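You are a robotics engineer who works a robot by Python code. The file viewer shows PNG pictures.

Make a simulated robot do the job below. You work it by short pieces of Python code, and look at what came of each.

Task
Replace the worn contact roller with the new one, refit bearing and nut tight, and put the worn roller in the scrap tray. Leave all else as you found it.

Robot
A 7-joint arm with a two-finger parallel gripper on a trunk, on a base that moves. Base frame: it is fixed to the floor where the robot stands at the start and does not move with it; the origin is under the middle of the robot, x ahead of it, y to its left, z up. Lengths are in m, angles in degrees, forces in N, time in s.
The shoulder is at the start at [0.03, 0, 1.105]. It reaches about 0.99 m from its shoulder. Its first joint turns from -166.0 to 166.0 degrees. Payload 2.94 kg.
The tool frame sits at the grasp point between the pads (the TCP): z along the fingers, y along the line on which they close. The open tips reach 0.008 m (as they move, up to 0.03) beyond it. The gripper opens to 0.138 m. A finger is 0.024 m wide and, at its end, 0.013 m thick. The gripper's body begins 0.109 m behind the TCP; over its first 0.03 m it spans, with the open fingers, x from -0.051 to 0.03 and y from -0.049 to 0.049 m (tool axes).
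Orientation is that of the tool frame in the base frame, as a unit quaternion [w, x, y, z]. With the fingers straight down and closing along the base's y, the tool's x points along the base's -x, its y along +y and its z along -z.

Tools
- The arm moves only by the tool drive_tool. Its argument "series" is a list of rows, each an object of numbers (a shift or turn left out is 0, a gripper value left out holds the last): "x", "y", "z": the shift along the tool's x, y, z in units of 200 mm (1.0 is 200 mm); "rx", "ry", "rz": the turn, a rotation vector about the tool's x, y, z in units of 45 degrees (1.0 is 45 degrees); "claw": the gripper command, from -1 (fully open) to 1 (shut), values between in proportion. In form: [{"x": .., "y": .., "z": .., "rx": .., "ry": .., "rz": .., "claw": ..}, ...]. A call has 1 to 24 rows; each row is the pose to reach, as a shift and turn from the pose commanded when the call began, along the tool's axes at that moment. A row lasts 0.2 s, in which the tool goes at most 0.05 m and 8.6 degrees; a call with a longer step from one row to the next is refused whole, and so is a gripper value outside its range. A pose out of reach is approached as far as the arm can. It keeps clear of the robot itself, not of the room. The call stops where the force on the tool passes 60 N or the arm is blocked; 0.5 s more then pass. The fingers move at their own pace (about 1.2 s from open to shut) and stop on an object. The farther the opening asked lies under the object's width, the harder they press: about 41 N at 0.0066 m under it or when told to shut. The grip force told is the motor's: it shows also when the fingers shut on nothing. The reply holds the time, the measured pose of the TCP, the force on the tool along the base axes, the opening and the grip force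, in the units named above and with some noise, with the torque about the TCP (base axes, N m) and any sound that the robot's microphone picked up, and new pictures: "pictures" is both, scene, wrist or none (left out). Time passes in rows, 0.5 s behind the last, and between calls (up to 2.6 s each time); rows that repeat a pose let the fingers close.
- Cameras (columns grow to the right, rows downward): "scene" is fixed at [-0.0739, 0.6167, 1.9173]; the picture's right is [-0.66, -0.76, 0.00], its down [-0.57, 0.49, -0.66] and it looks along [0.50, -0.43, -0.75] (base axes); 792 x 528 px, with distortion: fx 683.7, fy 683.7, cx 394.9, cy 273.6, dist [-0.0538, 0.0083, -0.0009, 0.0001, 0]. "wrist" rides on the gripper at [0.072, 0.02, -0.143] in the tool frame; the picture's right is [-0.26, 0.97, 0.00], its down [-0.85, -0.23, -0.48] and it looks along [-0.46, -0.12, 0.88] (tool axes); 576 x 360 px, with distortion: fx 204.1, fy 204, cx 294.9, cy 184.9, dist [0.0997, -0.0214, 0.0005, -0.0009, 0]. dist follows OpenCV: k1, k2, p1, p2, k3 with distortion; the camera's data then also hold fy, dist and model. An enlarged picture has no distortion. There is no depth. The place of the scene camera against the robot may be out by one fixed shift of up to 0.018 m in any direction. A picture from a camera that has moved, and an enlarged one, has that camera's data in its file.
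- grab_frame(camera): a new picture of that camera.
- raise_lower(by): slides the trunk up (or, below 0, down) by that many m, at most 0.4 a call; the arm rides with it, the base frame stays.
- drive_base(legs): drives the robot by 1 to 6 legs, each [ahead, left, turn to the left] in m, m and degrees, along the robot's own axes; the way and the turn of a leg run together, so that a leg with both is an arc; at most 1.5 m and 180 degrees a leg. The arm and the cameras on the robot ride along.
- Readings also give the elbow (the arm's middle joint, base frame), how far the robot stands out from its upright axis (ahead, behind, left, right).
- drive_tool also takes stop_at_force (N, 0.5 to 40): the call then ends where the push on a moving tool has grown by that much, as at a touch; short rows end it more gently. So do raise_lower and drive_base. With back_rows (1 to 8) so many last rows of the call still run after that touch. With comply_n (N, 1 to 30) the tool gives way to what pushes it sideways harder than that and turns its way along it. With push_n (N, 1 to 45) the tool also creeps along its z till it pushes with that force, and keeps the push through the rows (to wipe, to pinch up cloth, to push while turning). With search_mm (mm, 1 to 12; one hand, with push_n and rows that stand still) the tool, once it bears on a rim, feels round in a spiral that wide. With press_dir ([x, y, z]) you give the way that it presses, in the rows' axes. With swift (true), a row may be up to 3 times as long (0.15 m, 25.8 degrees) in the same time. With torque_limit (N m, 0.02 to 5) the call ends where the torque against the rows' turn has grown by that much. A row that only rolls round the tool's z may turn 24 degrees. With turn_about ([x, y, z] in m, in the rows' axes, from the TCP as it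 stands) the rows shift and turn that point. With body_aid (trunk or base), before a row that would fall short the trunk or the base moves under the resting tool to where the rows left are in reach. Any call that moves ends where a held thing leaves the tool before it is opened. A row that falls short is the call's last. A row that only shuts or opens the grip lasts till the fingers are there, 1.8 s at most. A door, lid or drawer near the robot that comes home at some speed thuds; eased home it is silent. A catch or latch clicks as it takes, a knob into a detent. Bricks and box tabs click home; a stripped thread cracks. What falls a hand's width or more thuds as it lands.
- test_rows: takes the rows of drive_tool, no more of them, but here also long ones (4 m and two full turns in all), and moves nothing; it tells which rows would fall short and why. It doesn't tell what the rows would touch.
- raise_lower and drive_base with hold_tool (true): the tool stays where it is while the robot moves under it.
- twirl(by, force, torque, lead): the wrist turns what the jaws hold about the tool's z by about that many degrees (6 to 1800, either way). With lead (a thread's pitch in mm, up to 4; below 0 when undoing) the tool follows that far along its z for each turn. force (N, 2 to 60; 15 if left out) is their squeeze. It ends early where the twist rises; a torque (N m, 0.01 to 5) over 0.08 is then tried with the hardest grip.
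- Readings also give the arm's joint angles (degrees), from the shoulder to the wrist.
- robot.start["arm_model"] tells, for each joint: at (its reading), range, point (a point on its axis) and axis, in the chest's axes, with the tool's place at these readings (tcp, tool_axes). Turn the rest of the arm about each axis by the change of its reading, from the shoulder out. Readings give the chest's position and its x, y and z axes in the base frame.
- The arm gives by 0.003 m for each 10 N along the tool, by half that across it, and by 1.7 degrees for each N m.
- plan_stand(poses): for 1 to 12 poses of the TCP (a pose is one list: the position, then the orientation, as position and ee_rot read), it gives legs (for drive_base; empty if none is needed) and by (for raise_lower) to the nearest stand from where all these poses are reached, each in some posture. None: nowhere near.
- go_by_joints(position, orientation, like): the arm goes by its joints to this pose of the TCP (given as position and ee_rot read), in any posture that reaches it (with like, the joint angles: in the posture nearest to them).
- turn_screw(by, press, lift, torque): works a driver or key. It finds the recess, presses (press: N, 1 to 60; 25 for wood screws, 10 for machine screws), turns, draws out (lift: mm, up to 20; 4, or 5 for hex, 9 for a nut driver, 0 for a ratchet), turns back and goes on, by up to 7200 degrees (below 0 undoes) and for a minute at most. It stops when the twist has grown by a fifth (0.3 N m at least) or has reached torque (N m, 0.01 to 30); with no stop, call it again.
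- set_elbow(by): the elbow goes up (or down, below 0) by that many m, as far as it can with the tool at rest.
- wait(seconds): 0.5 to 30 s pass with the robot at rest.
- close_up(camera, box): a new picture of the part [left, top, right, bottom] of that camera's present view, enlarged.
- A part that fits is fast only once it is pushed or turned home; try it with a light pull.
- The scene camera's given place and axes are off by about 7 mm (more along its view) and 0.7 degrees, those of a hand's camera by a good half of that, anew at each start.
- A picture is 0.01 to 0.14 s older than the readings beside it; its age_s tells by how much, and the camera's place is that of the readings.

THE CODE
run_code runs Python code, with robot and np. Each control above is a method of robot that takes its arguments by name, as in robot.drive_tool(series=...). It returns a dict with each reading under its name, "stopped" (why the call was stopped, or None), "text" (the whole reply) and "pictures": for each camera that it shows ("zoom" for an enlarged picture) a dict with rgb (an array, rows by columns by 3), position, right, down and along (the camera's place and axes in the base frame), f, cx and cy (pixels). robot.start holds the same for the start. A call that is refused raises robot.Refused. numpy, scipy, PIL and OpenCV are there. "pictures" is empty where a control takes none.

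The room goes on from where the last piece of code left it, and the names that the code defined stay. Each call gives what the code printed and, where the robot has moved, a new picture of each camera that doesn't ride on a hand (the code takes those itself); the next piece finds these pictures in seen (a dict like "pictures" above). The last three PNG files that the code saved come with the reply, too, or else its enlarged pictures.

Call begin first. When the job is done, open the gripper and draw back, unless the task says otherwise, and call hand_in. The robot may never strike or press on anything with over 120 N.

Request:
begin()

```text
The code runs in /workdir/runs/start0.
time_s: 0.0
position: [0.3602, -0.1812, 1.0792]
ee_rot: [-0.001, 0.0, 1.0, 0.0]
wrist_force: [0.5, -0.1, 1.2]
moment: [-0.02, 0.02, 0.02]
grip_width: 0.1378
finger_force: 0.0
joint angles: [22.9, 1.6, -5.9, 112.8, 0.2, 65.6, -28.9]
elbow: [0.0694, -0.019, 1.4631]
trunk travel left (down, up): [-0.325, 0.129]
robot x, y, heading: [0.0029, 0.002, 0.0]
stands out: [0.411, 0.283, 0.283, 0.283]
chest position: [0.0001, 0.0013, 1.1049]
chest axes: [[1.0, 0.0, 0.0], [0.0, 1.0, 0.0], [0.0, 0.0, 1.0]]
at 0 s; pictures: scene
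```

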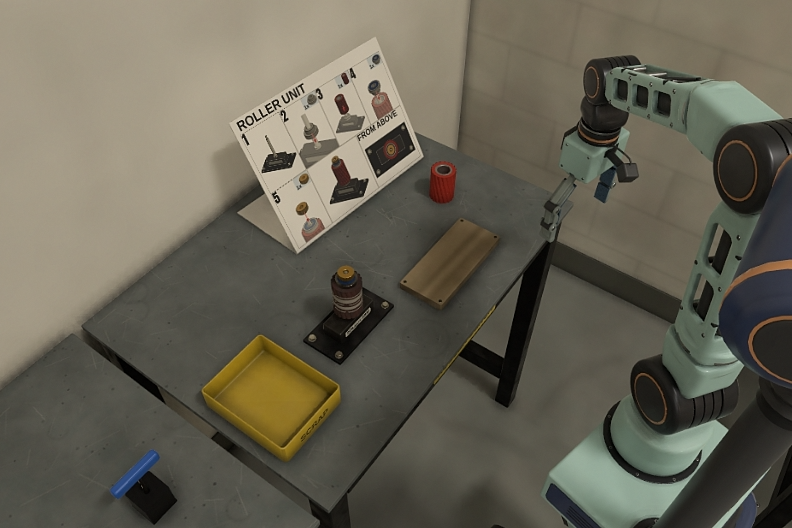

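```python
from PIL import Image
import cv2
print(robot.start.keys())
print(robot.start['arm_model'])
def save(p,name):
    Image.fromarray(np.asarray(p['rgb']).astype(np.uint8)).save(name)
r=robot.close_up(camera='scene',box=[225,30,435,260]); save(r['pictures']['zoom'],'a.png'); print({k:v for k,v in r['pictures']['zoom'].items() if k!='rgb'}, r['pictures']['zoom']['rgb'].shape)
r=robot.close_up(camera='scene',box=[285,250,415,370]); save(r['pictures']['zoom'],'b.png')
r=robot.close_up(camera='scene',box=[390,140,520,320]); save(r['pictures']['zoom'],'c.png')
```

```text
dict_keys(['stopped', 'text', 'time_s', 'position', 'ee_rot', 'wrist_force', 'moment', 'grip_width', 'finger_force', 'joint angles', 'elbow', 'trunk travel left (down, up)', 'robot x, y, heading', 'stands out', 'chest position', 'chest axes', 'pictures', 'arm_model'])
{'at': [22.94, 1.58, -5.93, 112.8, 0.16, 65.64, -28.94], 'range': [[-164.0, 164.0], [-84.0, 118.0], [-147.0, 147.0], [2.0, 147.0], [-164.0, 164.0], [-115.0, 115.0], [-172.0, 172.0]], 'point': [[0.03, 0.0, -0.14], [0.03, 0.0, 0.0], [0.0327, -0.0012, 0.108], [0.0691, -0.0204, 0.3589], [0.1708, -0.0765, 0.3439], [0.3605, -0.1814, 0.2457], [0.3605, -0.1814, 0.1757]], 'axis': [[0.0, 0.0, -1.0], [0.3898, 0.9209, 0.0], [0.0254, -0.0107, 0.9996], [0.4829, 0.8757, -0.0028], [0.7971, -0.4409, -0.4126], [0.4839, 0.8751, -0.0003], [-0.0002, -0.0002, -1.0]], 'slides': [False, False, False, False, False, False, False], 'tcp': [0.3604, -0.1815, -0.0263], 'tool_axes': [[-1.0, -0.0001, 0.0002], [-0.0001, 1.0, -0.0002], [-0.0002, -0.0002, -1.0]]}
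{'position': array([-0.0739,  0.6167,  1.9173]), 'right': array([-0.655 , -0.7556,  0.    ]), 'down': array([-0.5669,  0.4915, -0.6611]), 'along': array([ 0.4995, -0.433 , -0.7503]), 'f': 1542.4, 'cx': 543.8, 'cy': 554.4, 'age_s': 0.038} (524, 792, 3)
at 0 s; pictures: a.png, b.png, c.png
```

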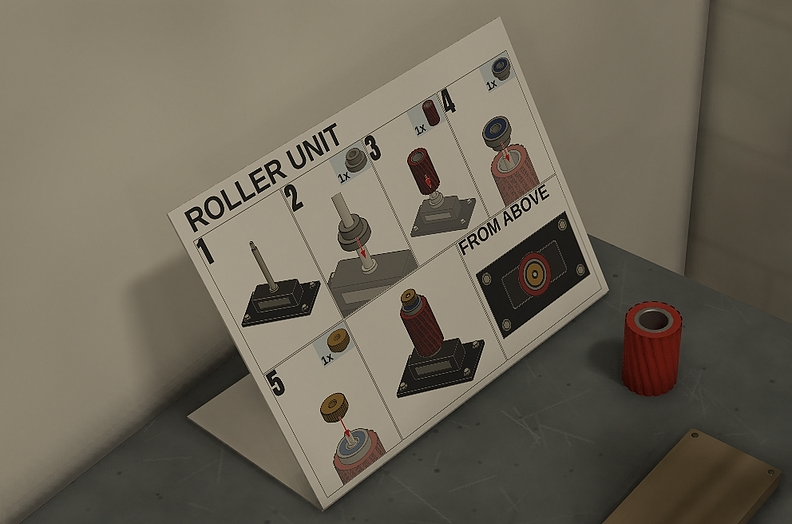

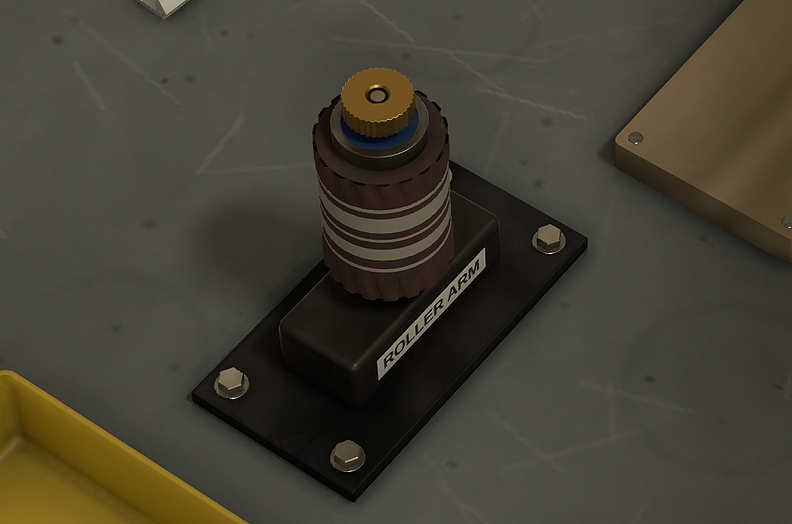

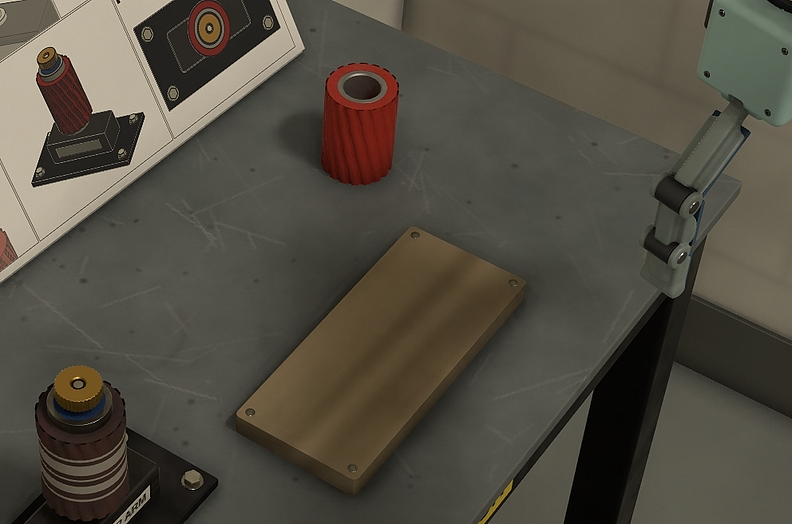

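```python
r=robot.close_up(camera='scene',box=[235,85,345,185]); save(r['pictures']['zoom'],'a.png')
r=robot.close_up(camera='scene',box=[320,45,420,135]); save(r['pictures']['zoom'],'b.png')
r=robot.close_up(camera='scene',box=[265,150,385,250]); save(r['pictures']['zoom'],'c.png')
```

```text
at 0 s; pictures: a.png, b.png, c.png
```

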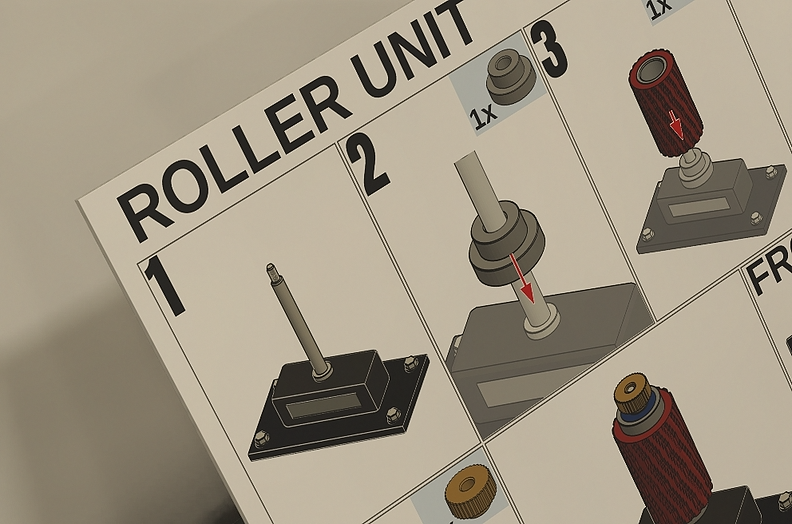

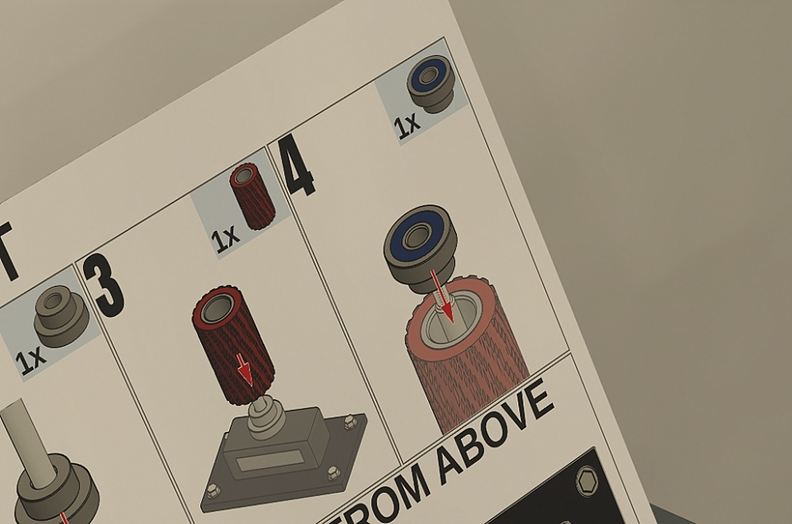

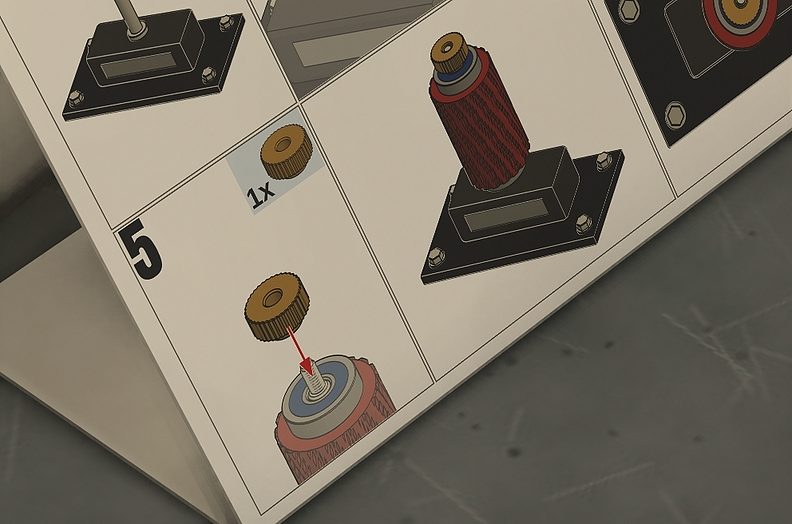

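```python
r=robot.grab_frame(camera='wrist'); save(r['pictures']['wrist'],'a.png'); print({k:v for k,v in r['pictures']['wrist'].items() if k!='rgb'})
r=robot.close_up(camera='scene',box=[90,420,220,528]); save(r['pictures']['zoom'],'b.png')
r=robot.close_up(camera='scene',box=[180,320,360,470]); save(r['pictures']['zoom'],'c.png')
print(r['text'])
print({k:v for k,v in robot.start['pictures']['scene'].items() if k!='rgb'})
```

```text
{'position': array([ 0.2864, -0.1615,  1.2223]), 'right': array([ 2.605e-01,  9.655e-01, -8.000e-04]), 'down': array([ 0.849 , -0.2287,  0.4763]), 'along': array([ 0.4596, -0.1247, -0.8793]), 'f': 204.1, 'cx': 294.9, 'cy': 184.9, 'fy': 204.0, 'dist': array([ 0.0997, -0.0214,  0.0005, -0.0009,  0.    ]), 'model': 'radial', 'age_s': 0.02}
3.44 times; it has an f, cx and cy of its own
{'position': array([-0.0739,  0.6167,  1.9173]), 'right': array([-0.655 , -0.7556,  0.    ]), 'down': array([-0.5669,  0.4915, -0.6611]), 'along': array([ 0.4995, -0.433 , -0.7503]), 'f': 683.7, 'cx': 394.9, 'cy': 273.6, 'fy': 683.7, 'dist': array([-0.0538,  0.0083, -0.0009,  0.0001,  0.    ]), 'model': 'radial', 'age_s': 0.038}
at 0 s; pictures: a.png, b.png, c.png
```

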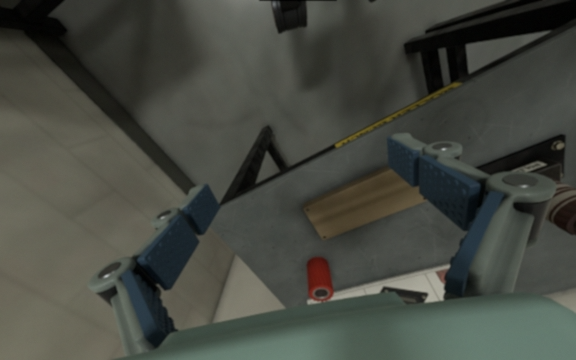

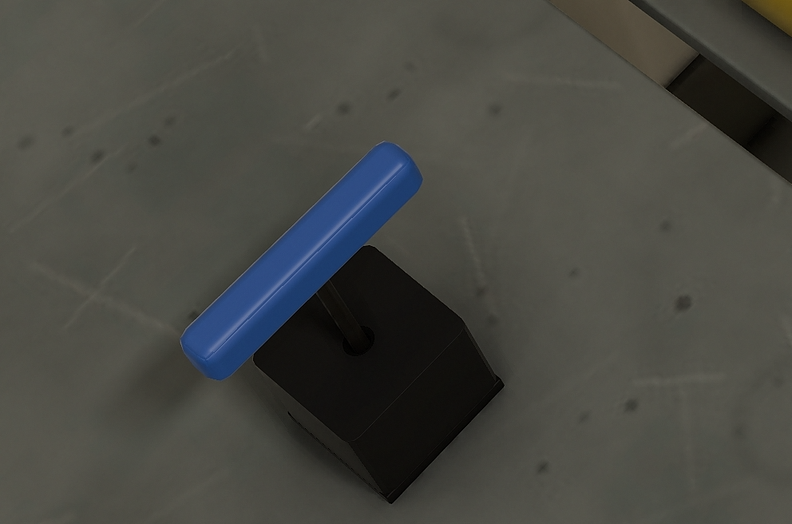

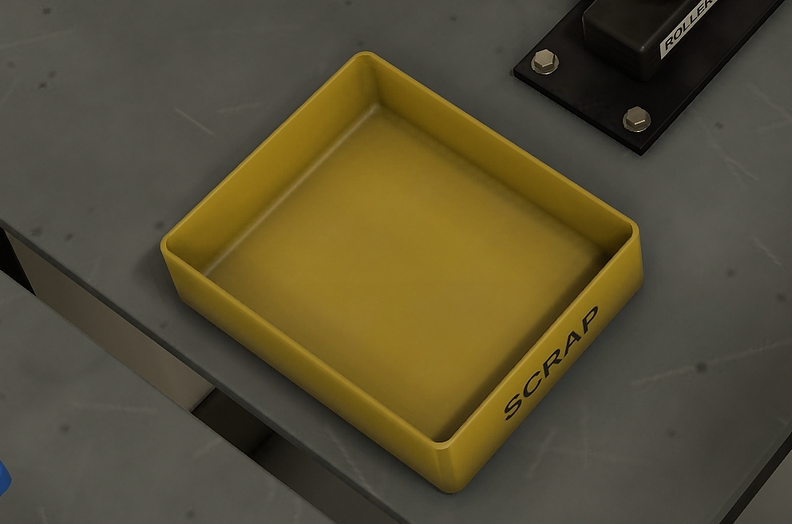

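```python
from scipy.spatial.transform import Rotation as Rot
def ray(p,u,v):
    f=p['f']; fy=p.get('fy',f)
    if 'dist' in p:
        K=np.array([[f,0,p['cx']],[0,fy,p['cy']],[0,0,1.]])
        x,y=cv2.undistortPointsIter(np.array([[[u,v]]],float),K,np.array(p['dist'],float),None,None,(3,50,1e-9))[0,0]
    else:
        x=(u-p['cx'])/f; y=(v-p['cy'])/fy
    d=np.array(p['right'])*x+np.array(p['down'])*y+np.array(p['along'])
    return np.array(p['position'],float), d/np.linalg.norm(d)
def onz(p,u,v,z):
    o,d=ray(p,u,v); return o+d*(z-o[2])/d[2]
def tri(rays):
    A=np.zeros((3,3)); b=np.zeros(3)
    for o,d in rays:
        M=np.eye(3)-np.outer(d,d); A+=M; b+=M@o
    x=np.linalg.solve(A,b)
    return x,[float(np.linalg.norm(np.cross(x-o,d))) for o,d in rays]
def proj(p,X):
    X=np.asarray(X,float)-p['position']
    x=X@p['right']/(X@p['along']); y=X@p['down']/(X@p['along'])
    if 'dist' in p:
        k1,k2,p1,p2,k3=p['dist']; r2=x*x+y*y; s=1+k1*r2+k2*r2*r2+k3*r2**3
        x,y=x*s+2*p1*x*y+p2*(r2+2*x*x), y*s+p1*(r2+2*y*y)+2*p2*x*y
    return np.array([p['cx']+p['f']*x,p['cy']+p.get('fy',p['f'])*y]).T
S0=robot.start['pictures']['scene']; W0=r0=robot.grab_frame(camera='wrist')['pictures']['wrist']
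np.set_printoptions(precision=4,suppress=True)
print('new top',tri([ray(S0,443,168),ray(W0,320,293)]))
print('b1',tri([ray(S0,461,218),ray(W0,324,238)]))
print('b2',tri([ray(S0,500,236),ray(W0,304,207)]))
for z in (0.74,0.76,0.78):
    print(z,[onz(S0,*uv,z) for uv in [(343,364),(304,341),(394,306),(82,326),(331,513),(557,197)]])
```

```text
new top (array([ 0.7383, -0.2279,  0.9277]), [0.012554255828090739, 0.01255425582809072])
b1 (array([ 0.6291, -0.1868,  0.8791]), [0.013578723320072634, 0.013578723320072749])
b2 (array([ 0.5301, -0.2068,  0.888 ]), [0.01359050783571161, 0.013590507835711545])
0.74 [array([0.5924, 0.1805, 0.74  ]), array([0.6922, 0.207 , 0.74  ]), array([0.6393, 0.0011, 0.74  ]), array([1.0403, 0.5508, 0.74  ]), array([0.3583, 0.3913, 0.74  ]), array([ 0.6355, -0.5466,  0.74  ])]
0.76 [array([0.5811, 0.1879, 0.76  ]), array([0.6792, 0.214 , 0.76  ]), array([0.6272, 0.0116, 0.76  ]), array([1.0214, 0.5519, 0.76  ]), array([0.3509, 0.3951, 0.76  ]), array([ 0.6235, -0.5268,  0.76  ])]
0.78 [array([0.5698, 0.1953, 0.78  ]), array([0.6662, 0.2209, 0.78  ]), array([0.615, 0.022, 0.78 ]), array([1.0025, 0.553 , 0.78  ]), array([0.3436, 0.399 , 0.78  ]), array([ 0.6114, -0.5071,  0.78  ])]
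at 0 s; pictures: none, as the robot has not moved
```

```python
for z in (0.86,):
    print(z,[onz(S0,*uv,z) for uv in [(343,364),(304,341),(394,306),(82,326),(331,513),(557,197),(297,253),(424,158)]])
def q2R(q): return Rot.from_quat([q[1],q[2],q[3],q[0]]).as_matrix()
def R2q(R):
    q=Rot.from_matrix(R).as_quat(); return [q[3],q[0],q[1],q[2]]
RD=np.array([[-1,0,0],[0,1,0],[0,0,-1.]])
def Rdown(yaw): return Rot.from_euler('z',yaw,degrees=True).as_matrix()@RD
ST={'last':robot.start,'claw':-1.0}
def upd(r):
    ST['last']=r; return r
def pose():
    r=ST['last']; return np.array(r['position'],float), q2R(r['ee_rot'])
def brief(r):
    R=q2R(r['ee_rot']); yaw=np.degrees(np.arctan2(-R[1,0],-R[0,0]))
    print('t',r['time_s'],'pos',np.array(r['position']),'yaw %.1f'%yaw,'zax',R[:,2],'F',r['wrist_force'],'M',r['moment'],'w',r['grip_width'],'ff',r['finger_force'],'stop',r['stopped'])
def w2c(w): return float(np.clip(1-2*w/0.138,-1,1))
def rows_to(p,R,step=0.03,rstep=7,claw=None,frm=None):
    p0,R0=frm if frm is not None else pose()
    d=R0.T@(np.asarray(p,float)-p0); rv=Rot.from_matrix(R0.T@R).as_rotvec(degrees=True)
    n=max(1,int(np.ceil(max(np.linalg.norm(d)/step,np.linalg.norm(rv)/rstep))))
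    rows=[]
    for i in range(1,n+1):
        s=i/n
        row=dict(x=d[0]*s/0.2,y=d[1]*s/0.2,z=d[2]*s/0.2,rx=rv[0]*s/45,ry=rv[1]*s/45,rz=rv[2]*s/45)
        row={k:float(v) for k,v in row.items()}
        if claw is not None: row['claw']=claw
        rows.append(row)
    return rows
def goto(p,R=None,step=0.03,rstep=7,claw=None,quiet=False,**kw):
    if R is None: R=pose()[1]
    while True:
        rows=rows_to(p,R,step,rstep,claw)
        more=len(rows)>24
        r=upd(robot.drive_tool(series=rows[:24],**kw))
        if r['stopped'] or not more: break
    if not quiet: brief(r)
    return r
def wr(name=None):
    p=robot.grab_frame(camera='wrist')['pictures']['wrist']
    if name: save(p,name)
    return p
def zoom(cam,box,name=None):
    p=robot.close_up(camera=cam,box=[int(round(b)) for b in box])['pictures']['zoom']
    if name: save(p,name)
    return p
r=goto([0.40,-0.05,1.16],Rdown(0))
r=goto([0.47,0.14,1.16],Rdown(0))
print(r['text'])
W1=wr('a.png')
```

```text
0.86 [array([0.5245, 0.2249, 0.86  ]), array([0.6141, 0.2488, 0.86  ]), array([0.5666, 0.0639, 0.86  ]), array([0.9268, 0.5575, 0.86  ]), array([0.3142, 0.4143, 0.86  ]), array([ 0.5632, -0.428 ,  0.86  ]), array([0.8099, 0.1252, 0.86  ]), array([ 0.8661, -0.2916,  0.86  ])]
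t 1.7 pos [ 0.3999 -0.05    1.1598] yaw -0.0 zax [ 0.    -0.004 -1.   ] F [1.0, 0.5, -0.5] M [0.01, 0.01, 0.01] w 0.1378 ff 0.0 stop None
t 3.6 pos [0.4703 0.1403 1.1603] yaw -0.0 zax [ 0.    -0.002 -1.   ] F [0.2, -0.1, 0.7] M [0.03, 0.02, 0.03] w 0.1378 ff 0.1 stop None
time_s: 3.6
position: [0.4703, 0.1403, 1.1603]
ee_rot: [0.0, 0.0, 1.0, -0.001]
wrist_force: [0.2, -0.1, 0.7]
moment: [0.03, 0.02, 0.03]
grip_width: 0.1378
finger_force: 0.1
joint angles: [-4.2, 12.9, 16.5, 85.9, -3.8, 81.8, 20.9]
elbow: [0.1412, 0.0185, 1.4486]
joints allow a turn about the tool's z of: [150.0, -200.0]
trunk travel left (down, up): [-0.325, 0.129]
robot x, y, heading: [0.0029, 0.002, 0.0]
stands out: [0.521, 0.283, 0.283, 0.283]
chest position: [-0.0001, 0.0011, 1.1049]
chest axes: [[1.0, 0.0, 0.0002], [0.0, 1.0, 0.0002], [-0.0002, -0.0002, 1.0]]
at 4 s; pictures: scene, a.png
```

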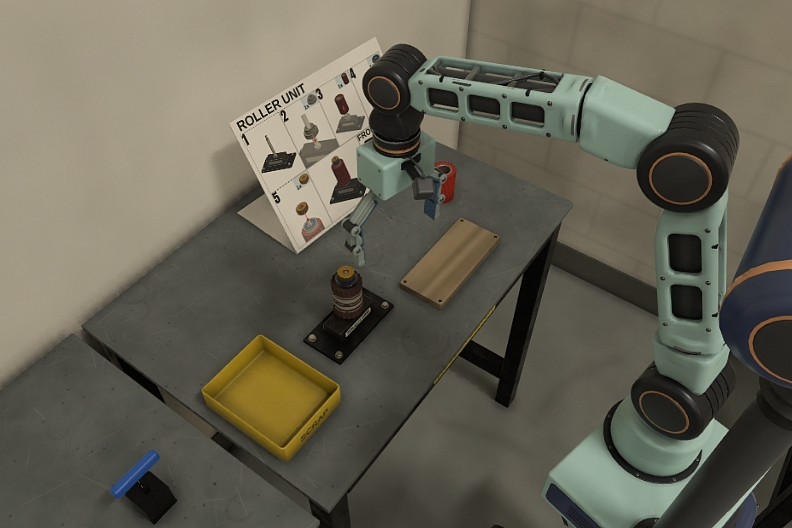

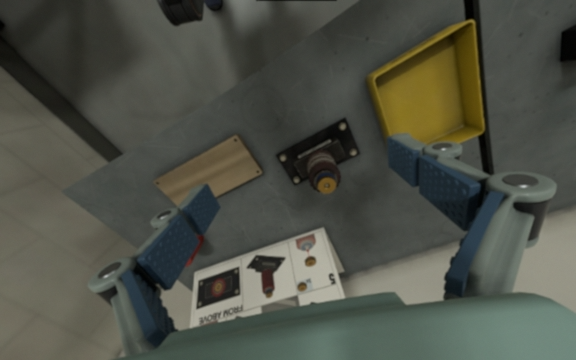

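```python
Z1=zoom('wrist',[245,105,395,205],'a.png')
print({k:v for k,v in Z1.items() if k!='rgb'},Z1['rgb'].shape)
print(tri([ray(S0,346,272),ray(W1,326.5,185)]))
print('b1',tri([ray(W1,237,134),ray(W0,0,0)])[1])
print('b2',tri([ray(W1,153,182),ray(W0,304,207)]))
```

```text
{'position': array([0.3965, 0.1612, 1.3031]), 'right': array([ 0.2628,  0.9648, -0.0011]), 'down': array([ 0.8482, -0.2305,  0.4769]), 'along': array([ 0.4599, -0.1262, -0.8789]), 'f': 740.2, 'cx': 200.1, 'cy': 285.6, 'age_s': 0.041} (358, 576, 3)
(array([0.5577, 0.1705, 1.0385]), [0.009364916350345002, 0.009364916350344994])
b1 [0.05992940280172637, 0.05992940280172656]
b2 (array([ 0.5259, -0.2074,  0.8749]), [0.0028645557710987087, 0.002864555771098719])
at 4 s; pictures: a.png
```

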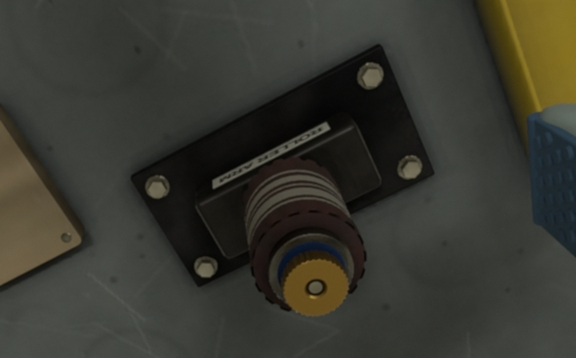

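```python
views=[]
def snap(center,half=75,name=None):
    w=wr(); u,v=proj(w,center)
    box=[u-half,v-half*0.625,u+half,v+half*0.625]
    box[0]=max(0,box[0]);box[1]=max(0,box[1]);box[2]=min(576,box[2]);box[3]=min(360,box[3])
    z=zoom('wrist',box,name)
    p,R=pose()
    return dict(w=w,z=z,p=p,R=R)
C0=np.array([0.565,0.155,0.95])
for pos,yaw in [((0.53,0.155,1.12),0),((0.555,0.155,1.12),-90),((0.555,0.155,1.12),0),((0.555,0.155,1.12),90),((0.555,0.155,1.12),170)]:
    goto(pos,Rdown(yaw)); upd(robot.wait(seconds=0.5))
    views.append(snap(C0,90))
def mosaic(ims,cols,name):
    h=max(i.shape[0] for i in ims); w=max(i.shape[1] for i in ims)
    rows=(len(ims)+cols-1)//cols
    M=np.zeros((rows*h,cols*w,3),np.uint8)
    for k,i in enumerate(ims):
        M[(k//cols)*h:(k//cols)*h+i.shape[0],(k%cols)*w:(k%cols)*w+i.shape[1]]=i
    Image.fromarray(M).save(name)
mosaic([v['z']['rgb'] for v in views],2,'a.png')
print(ST['last']['text'])
```

```text
t 4.7 pos [0.5278 0.1542 1.1197] yaw -0.0 zax [ 0.     0.002 -1.   ] F [-0.3, 0.4, -0.4] M [0.03, -0.04, 0.0] w 0.1378 ff 0.1 stop None
t 8.2 pos [0.5552 0.1571 1.1185] yaw -90.2 zax [ 0.0028  0.0028 -1.    ] F [-0.2, 0.5, -0.3] M [0.03, 0.01, -0.03] w 0.1378 ff 0.0 stop None
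t 11.8 pos [0.5554 0.1553 1.1206] yaw 0.1 zax [-0.     0.006 -1.   ] F [0.5, -0.4, -0.2] M [0.02, -0.01, 0.0] w 0.1378 ff 0.0 stop None
t 15.3 pos [0.5548 0.1545 1.1179] yaw 90.3 zax [-0.0042 -0.0043 -1.    ] F [0.3, -0.6, 0.7] M [-0.02, 0.02, 0.01] w 0.1378 ff 0.1 stop None
t 18.6 pos [0.5546 0.1551 1.1214] yaw 170.1 zax [ 0.0038 -0.0023 -1.    ] F [1.2, -0.6, 0.0] M [0.02, -0.02, 0.01] w 0.1378 ff 0.1 stop None
time_s: 19.1
position: [0.5546, 0.1553, 1.1214]
ee_rot: [0.001, 0.996, -0.087, 0.002]
wrist_force: [-0.3, 0.7, 1.0]
mean force: [0.1, 0.21, 0.03]
moment: [0.02, 0.0, -0.01]
grip_width: 0.1378
finger_force: 0.1
joint angles: [13.0, 34.3, 49.4, 71.0, -25.7, 85.5, -136.8]
elbow: [0.2556, -0.0229, 1.391]
trunk travel left (down, up): [-0.325, 0.129]
robot x, y, heading: [0.0029, 0.002, 0.0]
stands out: [0.647, 0.283, 0.283, 0.283]
chest position: [0.0001, 0.0013, 1.1048]
chest axes: [[1.0, 0.0, 0.0], [0.0, 1.0, 0.0], [0.0, 0.0, 1.0]]
at 19 s; pictures: scene, a.png
```

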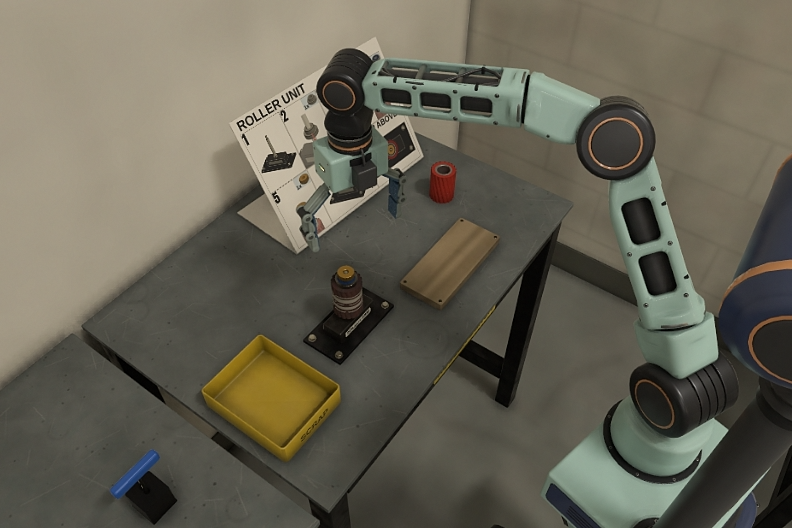

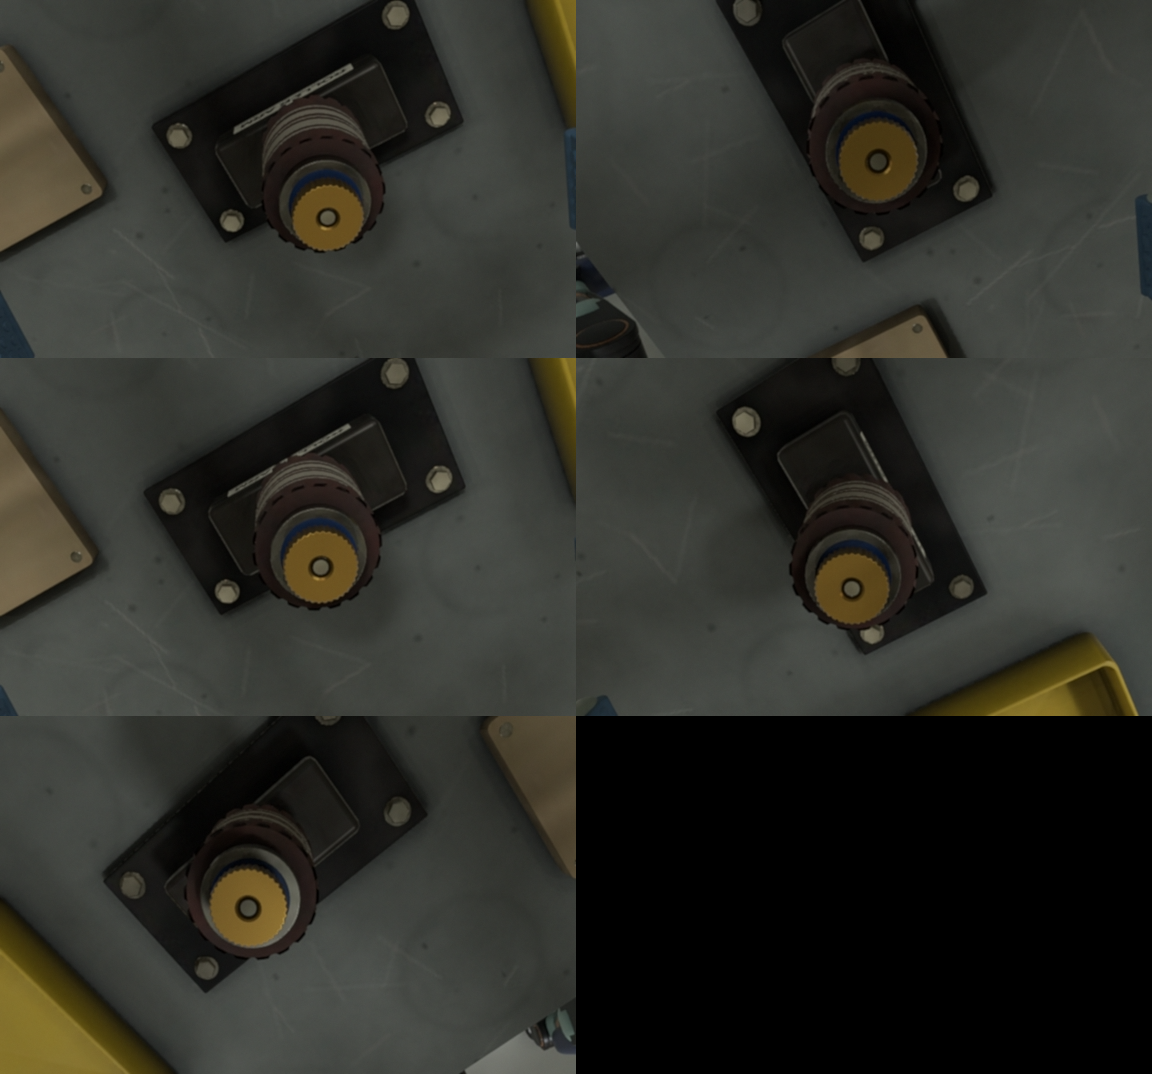

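```python
from scipy.optimize import least_squares
v_Z1=dict(z=Z1,p=np.array([0.4703,0.1403,1.1603]),R=q2R([0,0,1,-0.001]))
obs=[(v_Z1,dict(A=(157,186),B=(370,75),C=(410,167),D=(205,267),N=(316,288),P=(66,238)),(0,0)),
(views[0],dict(A=(178,135),B=(396,14),C=(438,114),D=(231,221),N=(328,217.5),P=(86,189)),(0,0)),
(views[1],dict(A=(871,238),D=(966,188),B=(747,10),N=(878,161),P=(917,328)),(576,0)),
(views[2],dict(A=(171,501),B=(395,372),C=(440,479),D=(227,591),N=(321,567),P=(76,556)),(0,358)),
(views[3],dict(D=(745,421),B=(961,587),N=(852,588)),(576,358)),
(views[4],dict(C=(132,884),B=(206,967),A=(398,811),N=(248,908),P=(505,731)),(0,716))]
def corr(p,c):
    # c: shift (camera axes) and rotation (camera axes)
    M=np.array([p['right'],p['down'],p['along']],float).T
    U,_,Vt=np.linalg.svd(M); M=U@Vt
    M2=M@Rot.from_rotvec(c[3:6]).as_matrix()
    q=dict(p); q['position']=np.array(p['position'])+M@c[:3]
    q['right'],q['down'],q['along']=M2.T
    return q
names=list('ABCDNP')
X0=[]
for n in names:
    x,e=tri([ray(v['z'],o[n][0]-of[0],o[n][1]-of[1]) for v,o,of in obs if n in o]); X0.append(x); print(n,x,np.array(e)*1000)
def res(x):
    c=x[:6]; P=x[6:].reshape(-1,3); out=[]
    for v,o,of in obs:
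        q=corr(v['z'],c)
        for n in o: out+=list((proj(q,P[names.index(n)])-(np.array(o[n])-of))/1.0)
    return np.r_[out,c[:3]/0.003,c[3:]/np.radians(0.4)]
s=least_squares(res,np.r_[np.zeros(6),np.ravel(X0)],x_scale=0.001)
CAL=s.x[:6]; print(CAL[:3]*1000,np.degrees(CAL[3:])); print(s.x[6:].reshape(-1,3)); print(np.round(s.fun,1))
cov=np.linalg.inv(s.jac.T@s.jac); print(np.sqrt(np.diag(cov))*1000)
```

```text
A [0.5572 0.0858 0.8387] [2.1407 0.3071 1.9398 3.1224 1.6043]
B [0.5221 0.2349 0.8369] [2.3866 1.1251 2.1001 2.6527 1.9852 1.5485]
C [0.589  0.2509 0.8371] [1.7193 0.9109 2.6031 1.3465]
D [0.6243 0.1008 0.8368] [2.5662 0.5624 2.8519 2.5812 2.0777]
N [0.5731 0.1685 0.9912] [2.5349 1.5341 0.7261 1.5744 2.1245 0.5337]
P [0.5722 0.0187 0.851 ] [2.0344 0.4899 2.0351 3.4508 1.5536]
[-1.219   5.2154  2.6403] [-0.0011  0.0809  0.9095]
[[0.5558 0.0897 0.8642]
 [0.5247 0.2303 0.8643]
 [0.5875 0.2447 0.8641]
 [0.6192 0.1033 0.8629]
 [0.5715 0.167  1.0093]
 [0.569  0.0264 0.8758]]
[-0.   0.2  0.  -0.  -0.  -0.2  0.3 -0.8  0.3 -0.4  1.2 -0.3 -1.6  0.3
 -3.   0.7 -2.   0.6 -1.6 -0.3 -3.2  0.1 -1.3 -0.2  0.1  0.3  1.   0.7
  0.1 -1.   0.4  0.5 -0.7  1.   1.6 -0.8  1.2 -0.3  1.2 -0.5  1.1  0.2
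  1.5 -0.8  1.8 -0.1  0.2  0.6  0.7  0.6  0.7  1.9 -0.7  0.2  0.   0.
 -0.2 -0.2 -0.1 -1.1  0.5 -0.7 -0.4  1.7  0.9 -0.   0.2  2.3]
[0.5125 1.6658 2.6841 3.1518 1.776  2.971  0.3527 0.5098 4.1345 0.3508
 0.5425 4.0849 0.5908 0.6802 4.2276 0.6759 0.5394 4.3711 0.2287 0.208
 3.2415 0.4999 0.8714 4.0718]
at 19 s; pictures: none, as the robot has not moved
```

```python
goto((0.555,0.155,1.12),Rdown(0))
for i in range(4):
    r=upd(robot.wait(seconds=0.5)); w=wr(); print(r['position'],r['ee_rot'],w['position'],w['along'],w['right'])
print(r.keys())
for pos,yaw in [((0.45,0.155,1.06),0),((0.52,0.05,1.08),0),((0.52,0.27,1.08),0),((0.66,0.155,1.10),0),((0.571,0.167,1.06),0),((0.571,0.167,1.25),0)]:
    p,_=pose()
    if pos[2]<1.09 or p[2]<1.09:
        goto((p[0],p[1],max(p[2],1.09)),quiet=True); goto((pos[0],pos[1],max(1.09,pos[2])),Rdown(yaw),quiet=True)
    goto(pos,Rdown(yaw)); upd(robot.wait(seconds=0.5))
    views.append(snap(np.array([0.5715,0.16,0.92]),105))
mosaic([v['z']['rgb'] for v in views[5:]],2,'a.png')
```

```text
t 24.8 pos [0.5545 0.1546 1.1193] yaw 0.1 zax [-0.     0.002 -1.   ] F [0.1, 0.8, -0.2] M [-0.02, -0.01, 0.01] w 0.1378 ff 0.1 stop None
[0.5545, 0.1548, 1.1193] [0.0, -0.002, 1.0, 0.001] [0.4819 0.1757 1.2638] [ 0.4575 -0.1232 -0.8806] [ 0.2571  0.9664 -0.0016]
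[0.5545, 0.1548, 1.1192] [0.0, -0.002, 1.0, 0.001] [0.4819 0.1757 1.2638] [ 0.4575 -0.123  -0.8807] [ 0.2568  0.9665 -0.0016]
[0.5545, 0.1548, 1.1192] [0.0, -0.002, 1.0, 0.001] [0.4819 0.1757 1.2638] [ 0.4575 -0.123  -0.8807] [ 0.2568  0.9665 -0.0016]
[0.5545, 0.1548, 1.1192] [0.0, -0.002, 1.0, 0.001] [0.4819 0.1757 1.2638] [ 0.4575 -0.123  -0.8807] [ 0.2568  0.9665 -0.0016]
dict_keys(['stopped', 'text', 'time_s', 'position', 'ee_rot', 'wrist_force', 'mean force', 'moment', 'grip_width', 'finger_force', 'joint angles', 'elbow', 'trunk travel left (down, up)', 'robot x, y, heading', 'stands out', 'chest position', 'chest axes', 'pictures'])
t 29.1 pos [0.4488 0.1561 1.0592] yaw -0.3 zax [-0.002 -0.002 -1.   ] F [1.2, 0.5, -0.1] M [0.02, 0.0, -0.01] w 0.1378 ff 0.0 stop None
t 32.4 pos [0.5197 0.0512 1.0788] yaw 0.1 zax [ 0.    -0.002 -1.   ] F [0.7, -0.8, 0.4] M [0.0, -0.02, 0.02] w 0.1378 ff 0.1 stop None
t 36.4 pos [0.5185 0.271  1.0806] yaw 0.1 zax [ 0.006  0.    -1.   ] F [0.1, -0.4, 0.1] M [-0.02, -0.01, -0.01] w 0.1378 ff 0.1 stop None
t 40.2 pos [0.6601 0.1557 1.0991] yaw 0.2 zax [-0.006 -0.004 -1.   ] F [0.5, -1.0, -0.6] M [0.0, 0.02, 0.0] w 0.1378 ff 0.1 stop None
t 43.0 pos [0.5693 0.1685 1.0605] yaw 0.2 zax [-0.004  0.002 -1.   ] F [-0.7, 0.0, 0.0] M [-0.02, 0.0, 0.01] w 0.1378 ff 0.1 stop None
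t 46.3 pos [0.5723 0.1645 1.2497] yaw 0.1 zax [ 0.002 -0.004 -1.   ] F [0.6, 0.6, -0.2] M [-0.02, -0.01, -0.02] w 0.1378 ff 0.1 stop None
at 47 s; pictures: scene, a.png
```

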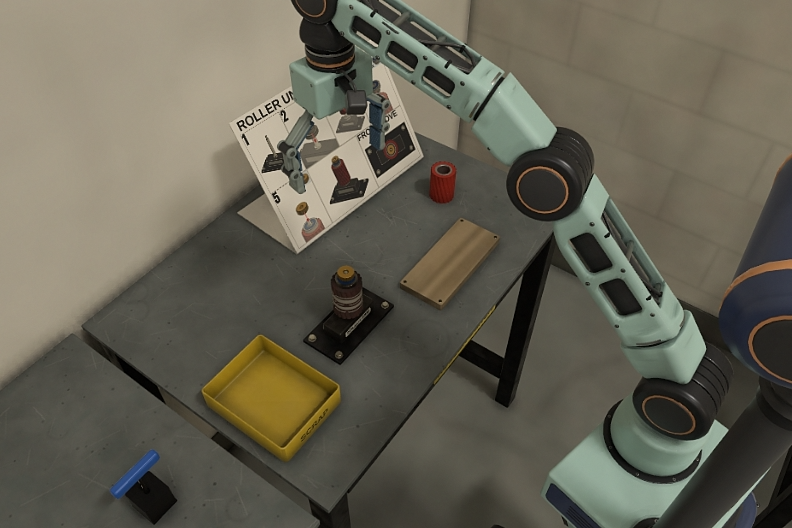

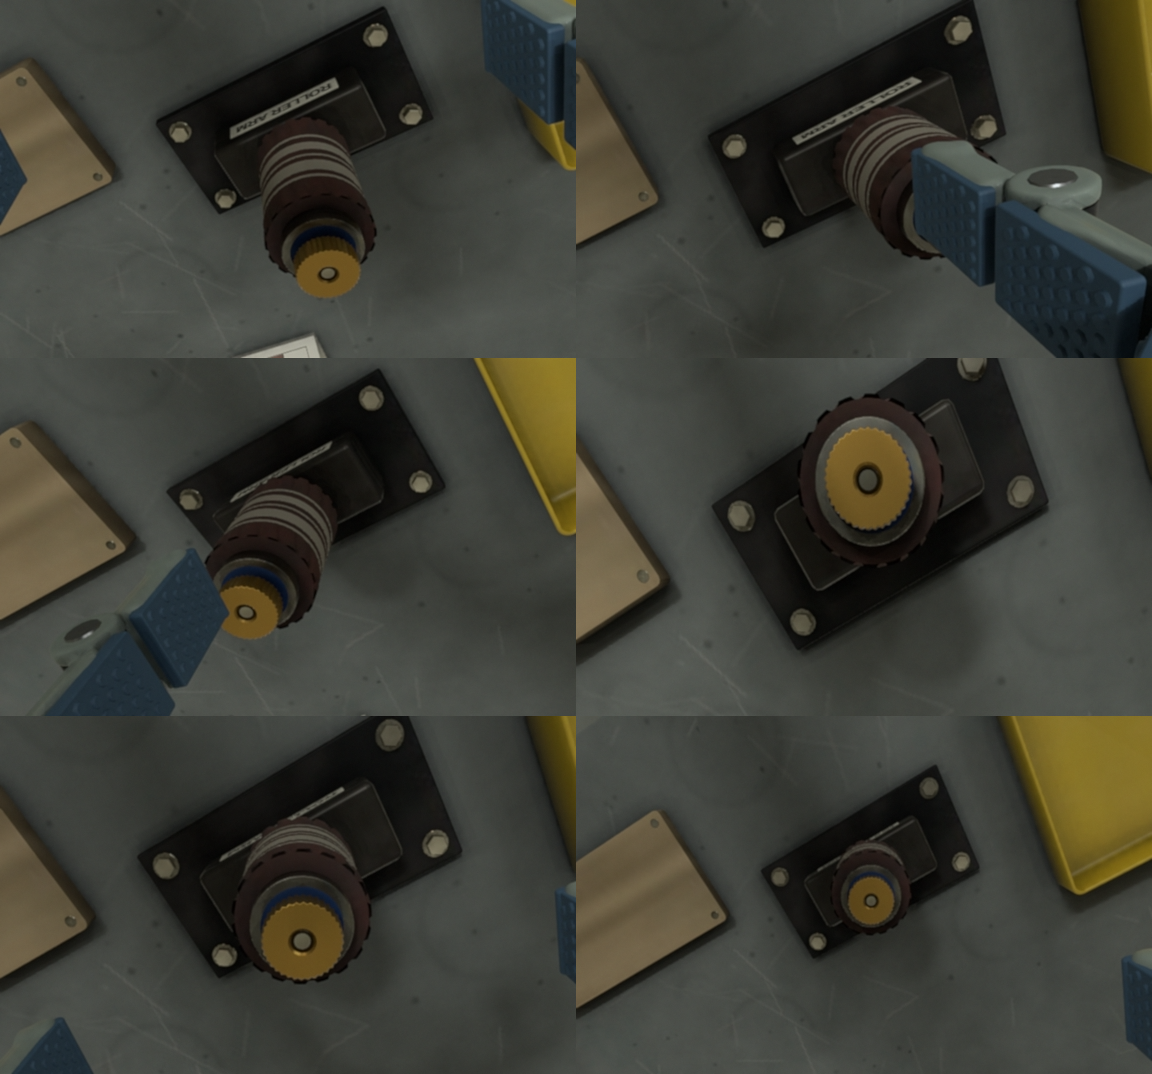

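```python
obs+= [(views[5],dict(A=(179,131),B=(375,35),C=(412,114),D=(225,199),N=(328.5,273),P=(98,177),Q=(21,81)),(0,0)),
(views[6],dict(A=(734,146),B=(959,30),C=(986,127),D=(773,228),P=(644,197)),(576,0)),
(views[7],dict(A=(189,499),B=(371,398),C=(420,482),N=(245.5,612),P=(111,545),Q=(15,442)),(0,358)),
(views[8],dict(A=(740,515),C=(1020,491),D=(802,622),N=(868,480),P=(643,576)),(576,358)),
(views[9],dict(A=(164,865),B=(389,734),C=(435,843),D=(224,955),N=(302,941),P=(70,921)),(0,716)),
(views[10],dict(A=(779,877),B=(928,788),C=(961,861),D=(817,942),N=(871,901),P=(714,915),Q=(654,823)),(576,716))]
names=list('ABCDNPQ')
X0=[tri([ray(corr(v['z'],CAL),o[n][0]-of[0],o[n][1]-of[1]) for v,o,of in obs if n in o])[0] for n in names]
s=least_squares(res,np.r_[np.zeros(6),np.ravel(X0)],x_scale=0.001)
CAL=s.x[:6]; print(CAL[:3]*1000,np.degrees(CAL[3:])); print(s.x[6:].reshape(-1,3)); print(np.round(s.fun,1), np.std(s.fun))
cov=np.linalg.inv(s.jac.T@s.jac); print(np.sqrt(np.diag(cov))*1000)
```

```text
[-2.1861  2.5665  2.7835] [-0.3137  0.3651  0.4742]
[[0.5565 0.0896 0.863 ]
 [0.5239 0.2301 0.8632]
 [0.5865 0.245  0.8637]
 [0.6196 0.1041 0.8627]
 [0.5717 0.1673 1.0058]
 [0.5706 0.026  0.873 ]
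 [0.4887 0.0056 0.8711]]
[-1.2  0.2 -1.1  0.  -1.1 -0.1 -0.4 -0.8 -1.6 -1.2  0.2 -0.6 -1.9  0.5
 -3.2  0.7 -2.1  0.6 -1.6 -0.2 -3.3  0.2 -1.2 -0.1  0.1  0.3  1.   0.7
 -0.2 -0.9  1.1  0.8 -0.2  0.1  1.6 -0.6  1.5 -0.3  1.5 -0.5  1.5  0.4
  2.1 -0.   2.2  0.2  0.2  1.4  0.8  0.6  0.7  2.6 -0.7  0.9  0.1  0.2
 -0.  -0.2 -0.1 -0.9  0.5 -1.9  0.8  1.5  1.1  1.6  0.1  1.4  0.4  0.1
  0.2  1.8  0.3  1.3 -0.6  0.7 -0.6  0.3 -1.7  0.3 -2.2  0.5 -0.5 -0.1
  0.  -0.2  1.7 -0.1  0.5  0.2  1.3  0.5  2.3 -0.4  0.   0.2  0.3 -0.5
 -1.3 -0.3 -0.1 -1.1 -0.8  0.4 -1.9 -0.1 -1.9 -1.   0.9 -1.3  0.5 -1.3
  0.9 -1.  -0.1 -0.8  0.2 -1.9  0.4 -1.4  0.8 -0.4  1.4 -0.1  0.9  0.9
  0.8 -0.1  1.1  0.4  1.5 -0.2  0.3 -0.2 -0.7  0.9  0.9 -0.8  0.9  1.2] 1.0544678614420064
[0.3655 1.4285 2.6268 1.1026 1.0214 0.9918 0.2293 0.2578 3.0784 0.2109
 0.2314 3.0871 0.2891 0.2757 3.0782 0.3631 0.2652 3.1462 0.1507 0.1512
 2.9749 0.2633 0.3482 3.0789 0.5159 1.0653 3.4524]
at 47 s; pictures: none, as the robot has not moved
```

```python
PT=dict(zip(names,s.x[6:].reshape(-1,3)))
AX=PT['N'][:2].copy()
SZ1=zoom('scene',[285,250,415,370],'b.png')
goto((0.42,0.167,1.15),Rdown(0),quiet=True)
goto((0.42,0.167,1.0),Rdown(0)); upd(robot.wait(seconds=0.5))
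w=wr('c.png'); vv=snap(np.array([0.5717,0.1673,0.955]),50,'a.png'); VS=vv
```

```text
t 50.0 pos [0.4203 0.1672 1.0003] yaw 0.2 zax [ 0.002  0.    -1.   ] F [0.6, 0.2, -0.3] M [0.02, 0.0, -0.02] w 0.1378 ff 0.2 stop None
at 50 s; pictures: scene, b.png, c.png, a.png
```

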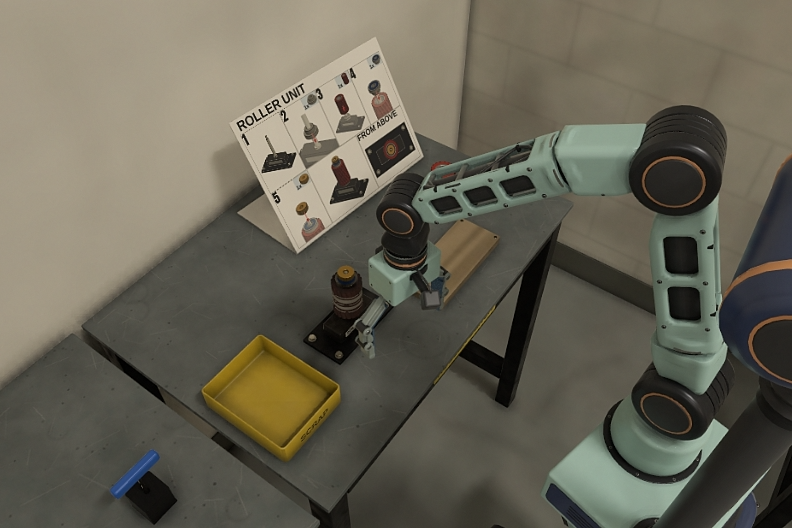

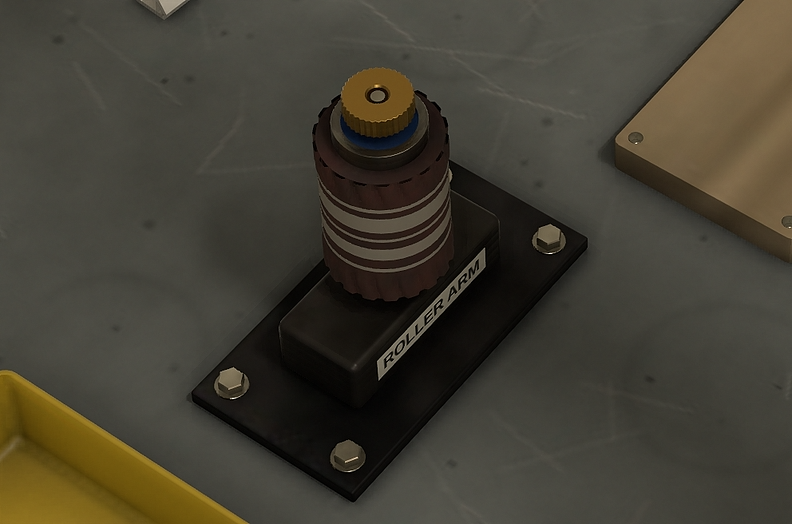

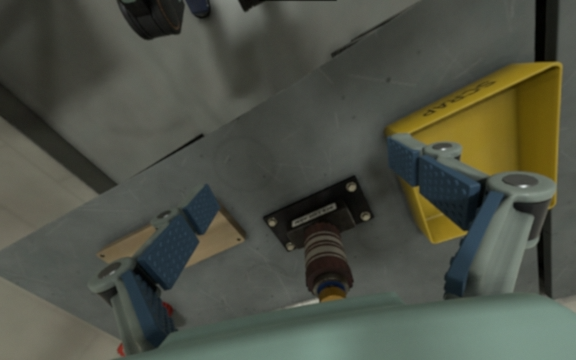

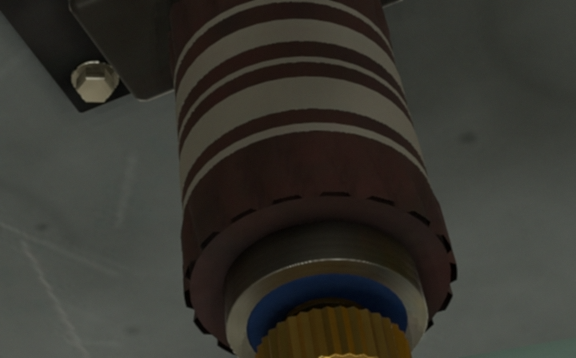

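```python
so=dict(A=(548.5,236),B=(347,453),C=(231,381),N=(377.5,96),P=(636,138),Q=(788,221))
def rs(c):
    q=corr(SZ1,c); return np.r_[np.ravel([(proj(q,PT[n])-so[n])/2 for n in so]),c[:3]/0.015,c[3:]/np.radians(0.7)]
ss=least_squares(rs,np.zeros(6),x_scale=0.001); SCAL=ss.x; print(SCAL[:3],np.degrees(SCAL[3:]),np.round(ss.fun,1))
def circ(c,z,r,n=72):
    t=np.linspace(0,2*np.pi,n); return np.c_[c[0]+r*np.cos(t),c[1]+r*np.sin(t),np.full(n,z)]
def overlay(p,cal,circles,scale=2,crop=None,gain=1.5):
    q=corr(p,cal); im=np.clip(np.asarray(p['rgb']).astype(float)*gain,0,255).astype(np.uint8)
    im=cv2.resize(im,None,fx=scale,fy=scale,interpolation=cv2.INTER_CUBIC)
    cols=[(0,255,0),(0,255,255),(255,0,255),(255,255,0),(255,255,255),(255,80,80),(80,160,255)]
    for k,(c,z,r) in enumerate(circles):
        uv=(proj(q,circ(c,z,r))+0.5)*scale-0.5
        for a in uv: cv2.circle(im,(int(round(a[0])),int(round(a[1]))),1,cols[k%7],-1)
    if crop: im=im[crop[1]*scale:crop[3]*scale,crop[0]*scale:crop[2]*scale]
    return im
def fitcirc(p,cal,pts,c):
    q=corr(p,cal)
    def f(x): return [np.linalg.norm(onz(q,u,v,x[0])[:2]-c)-x[1] for u,v in pts]
    r=least_squares(f,[0.98,0.02],x_scale=0.001); return r.x,np.round(r.fun*1000,1)
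SZ2=zoom('scene',[315,255,381,325])
print(SZ2['rgb'].shape,SZ2['f'])
Image.fromarray(overlay(SZ2,SCAL,[],2)).save('a.png')
```

```text
[ 0.0001  0.0091 -0.0086] [-0.4259  0.184  -0.1635] [ 0.4  1.3  0.1  0.   0.1 -0.5 -0.3 -0.  -0.7 -1.   0.5  0.2  0.   0.6
 -0.6 -0.6  0.3 -0.2]
(524, 792, 3) 5112.4
at 50 s; pictures: a.png
```

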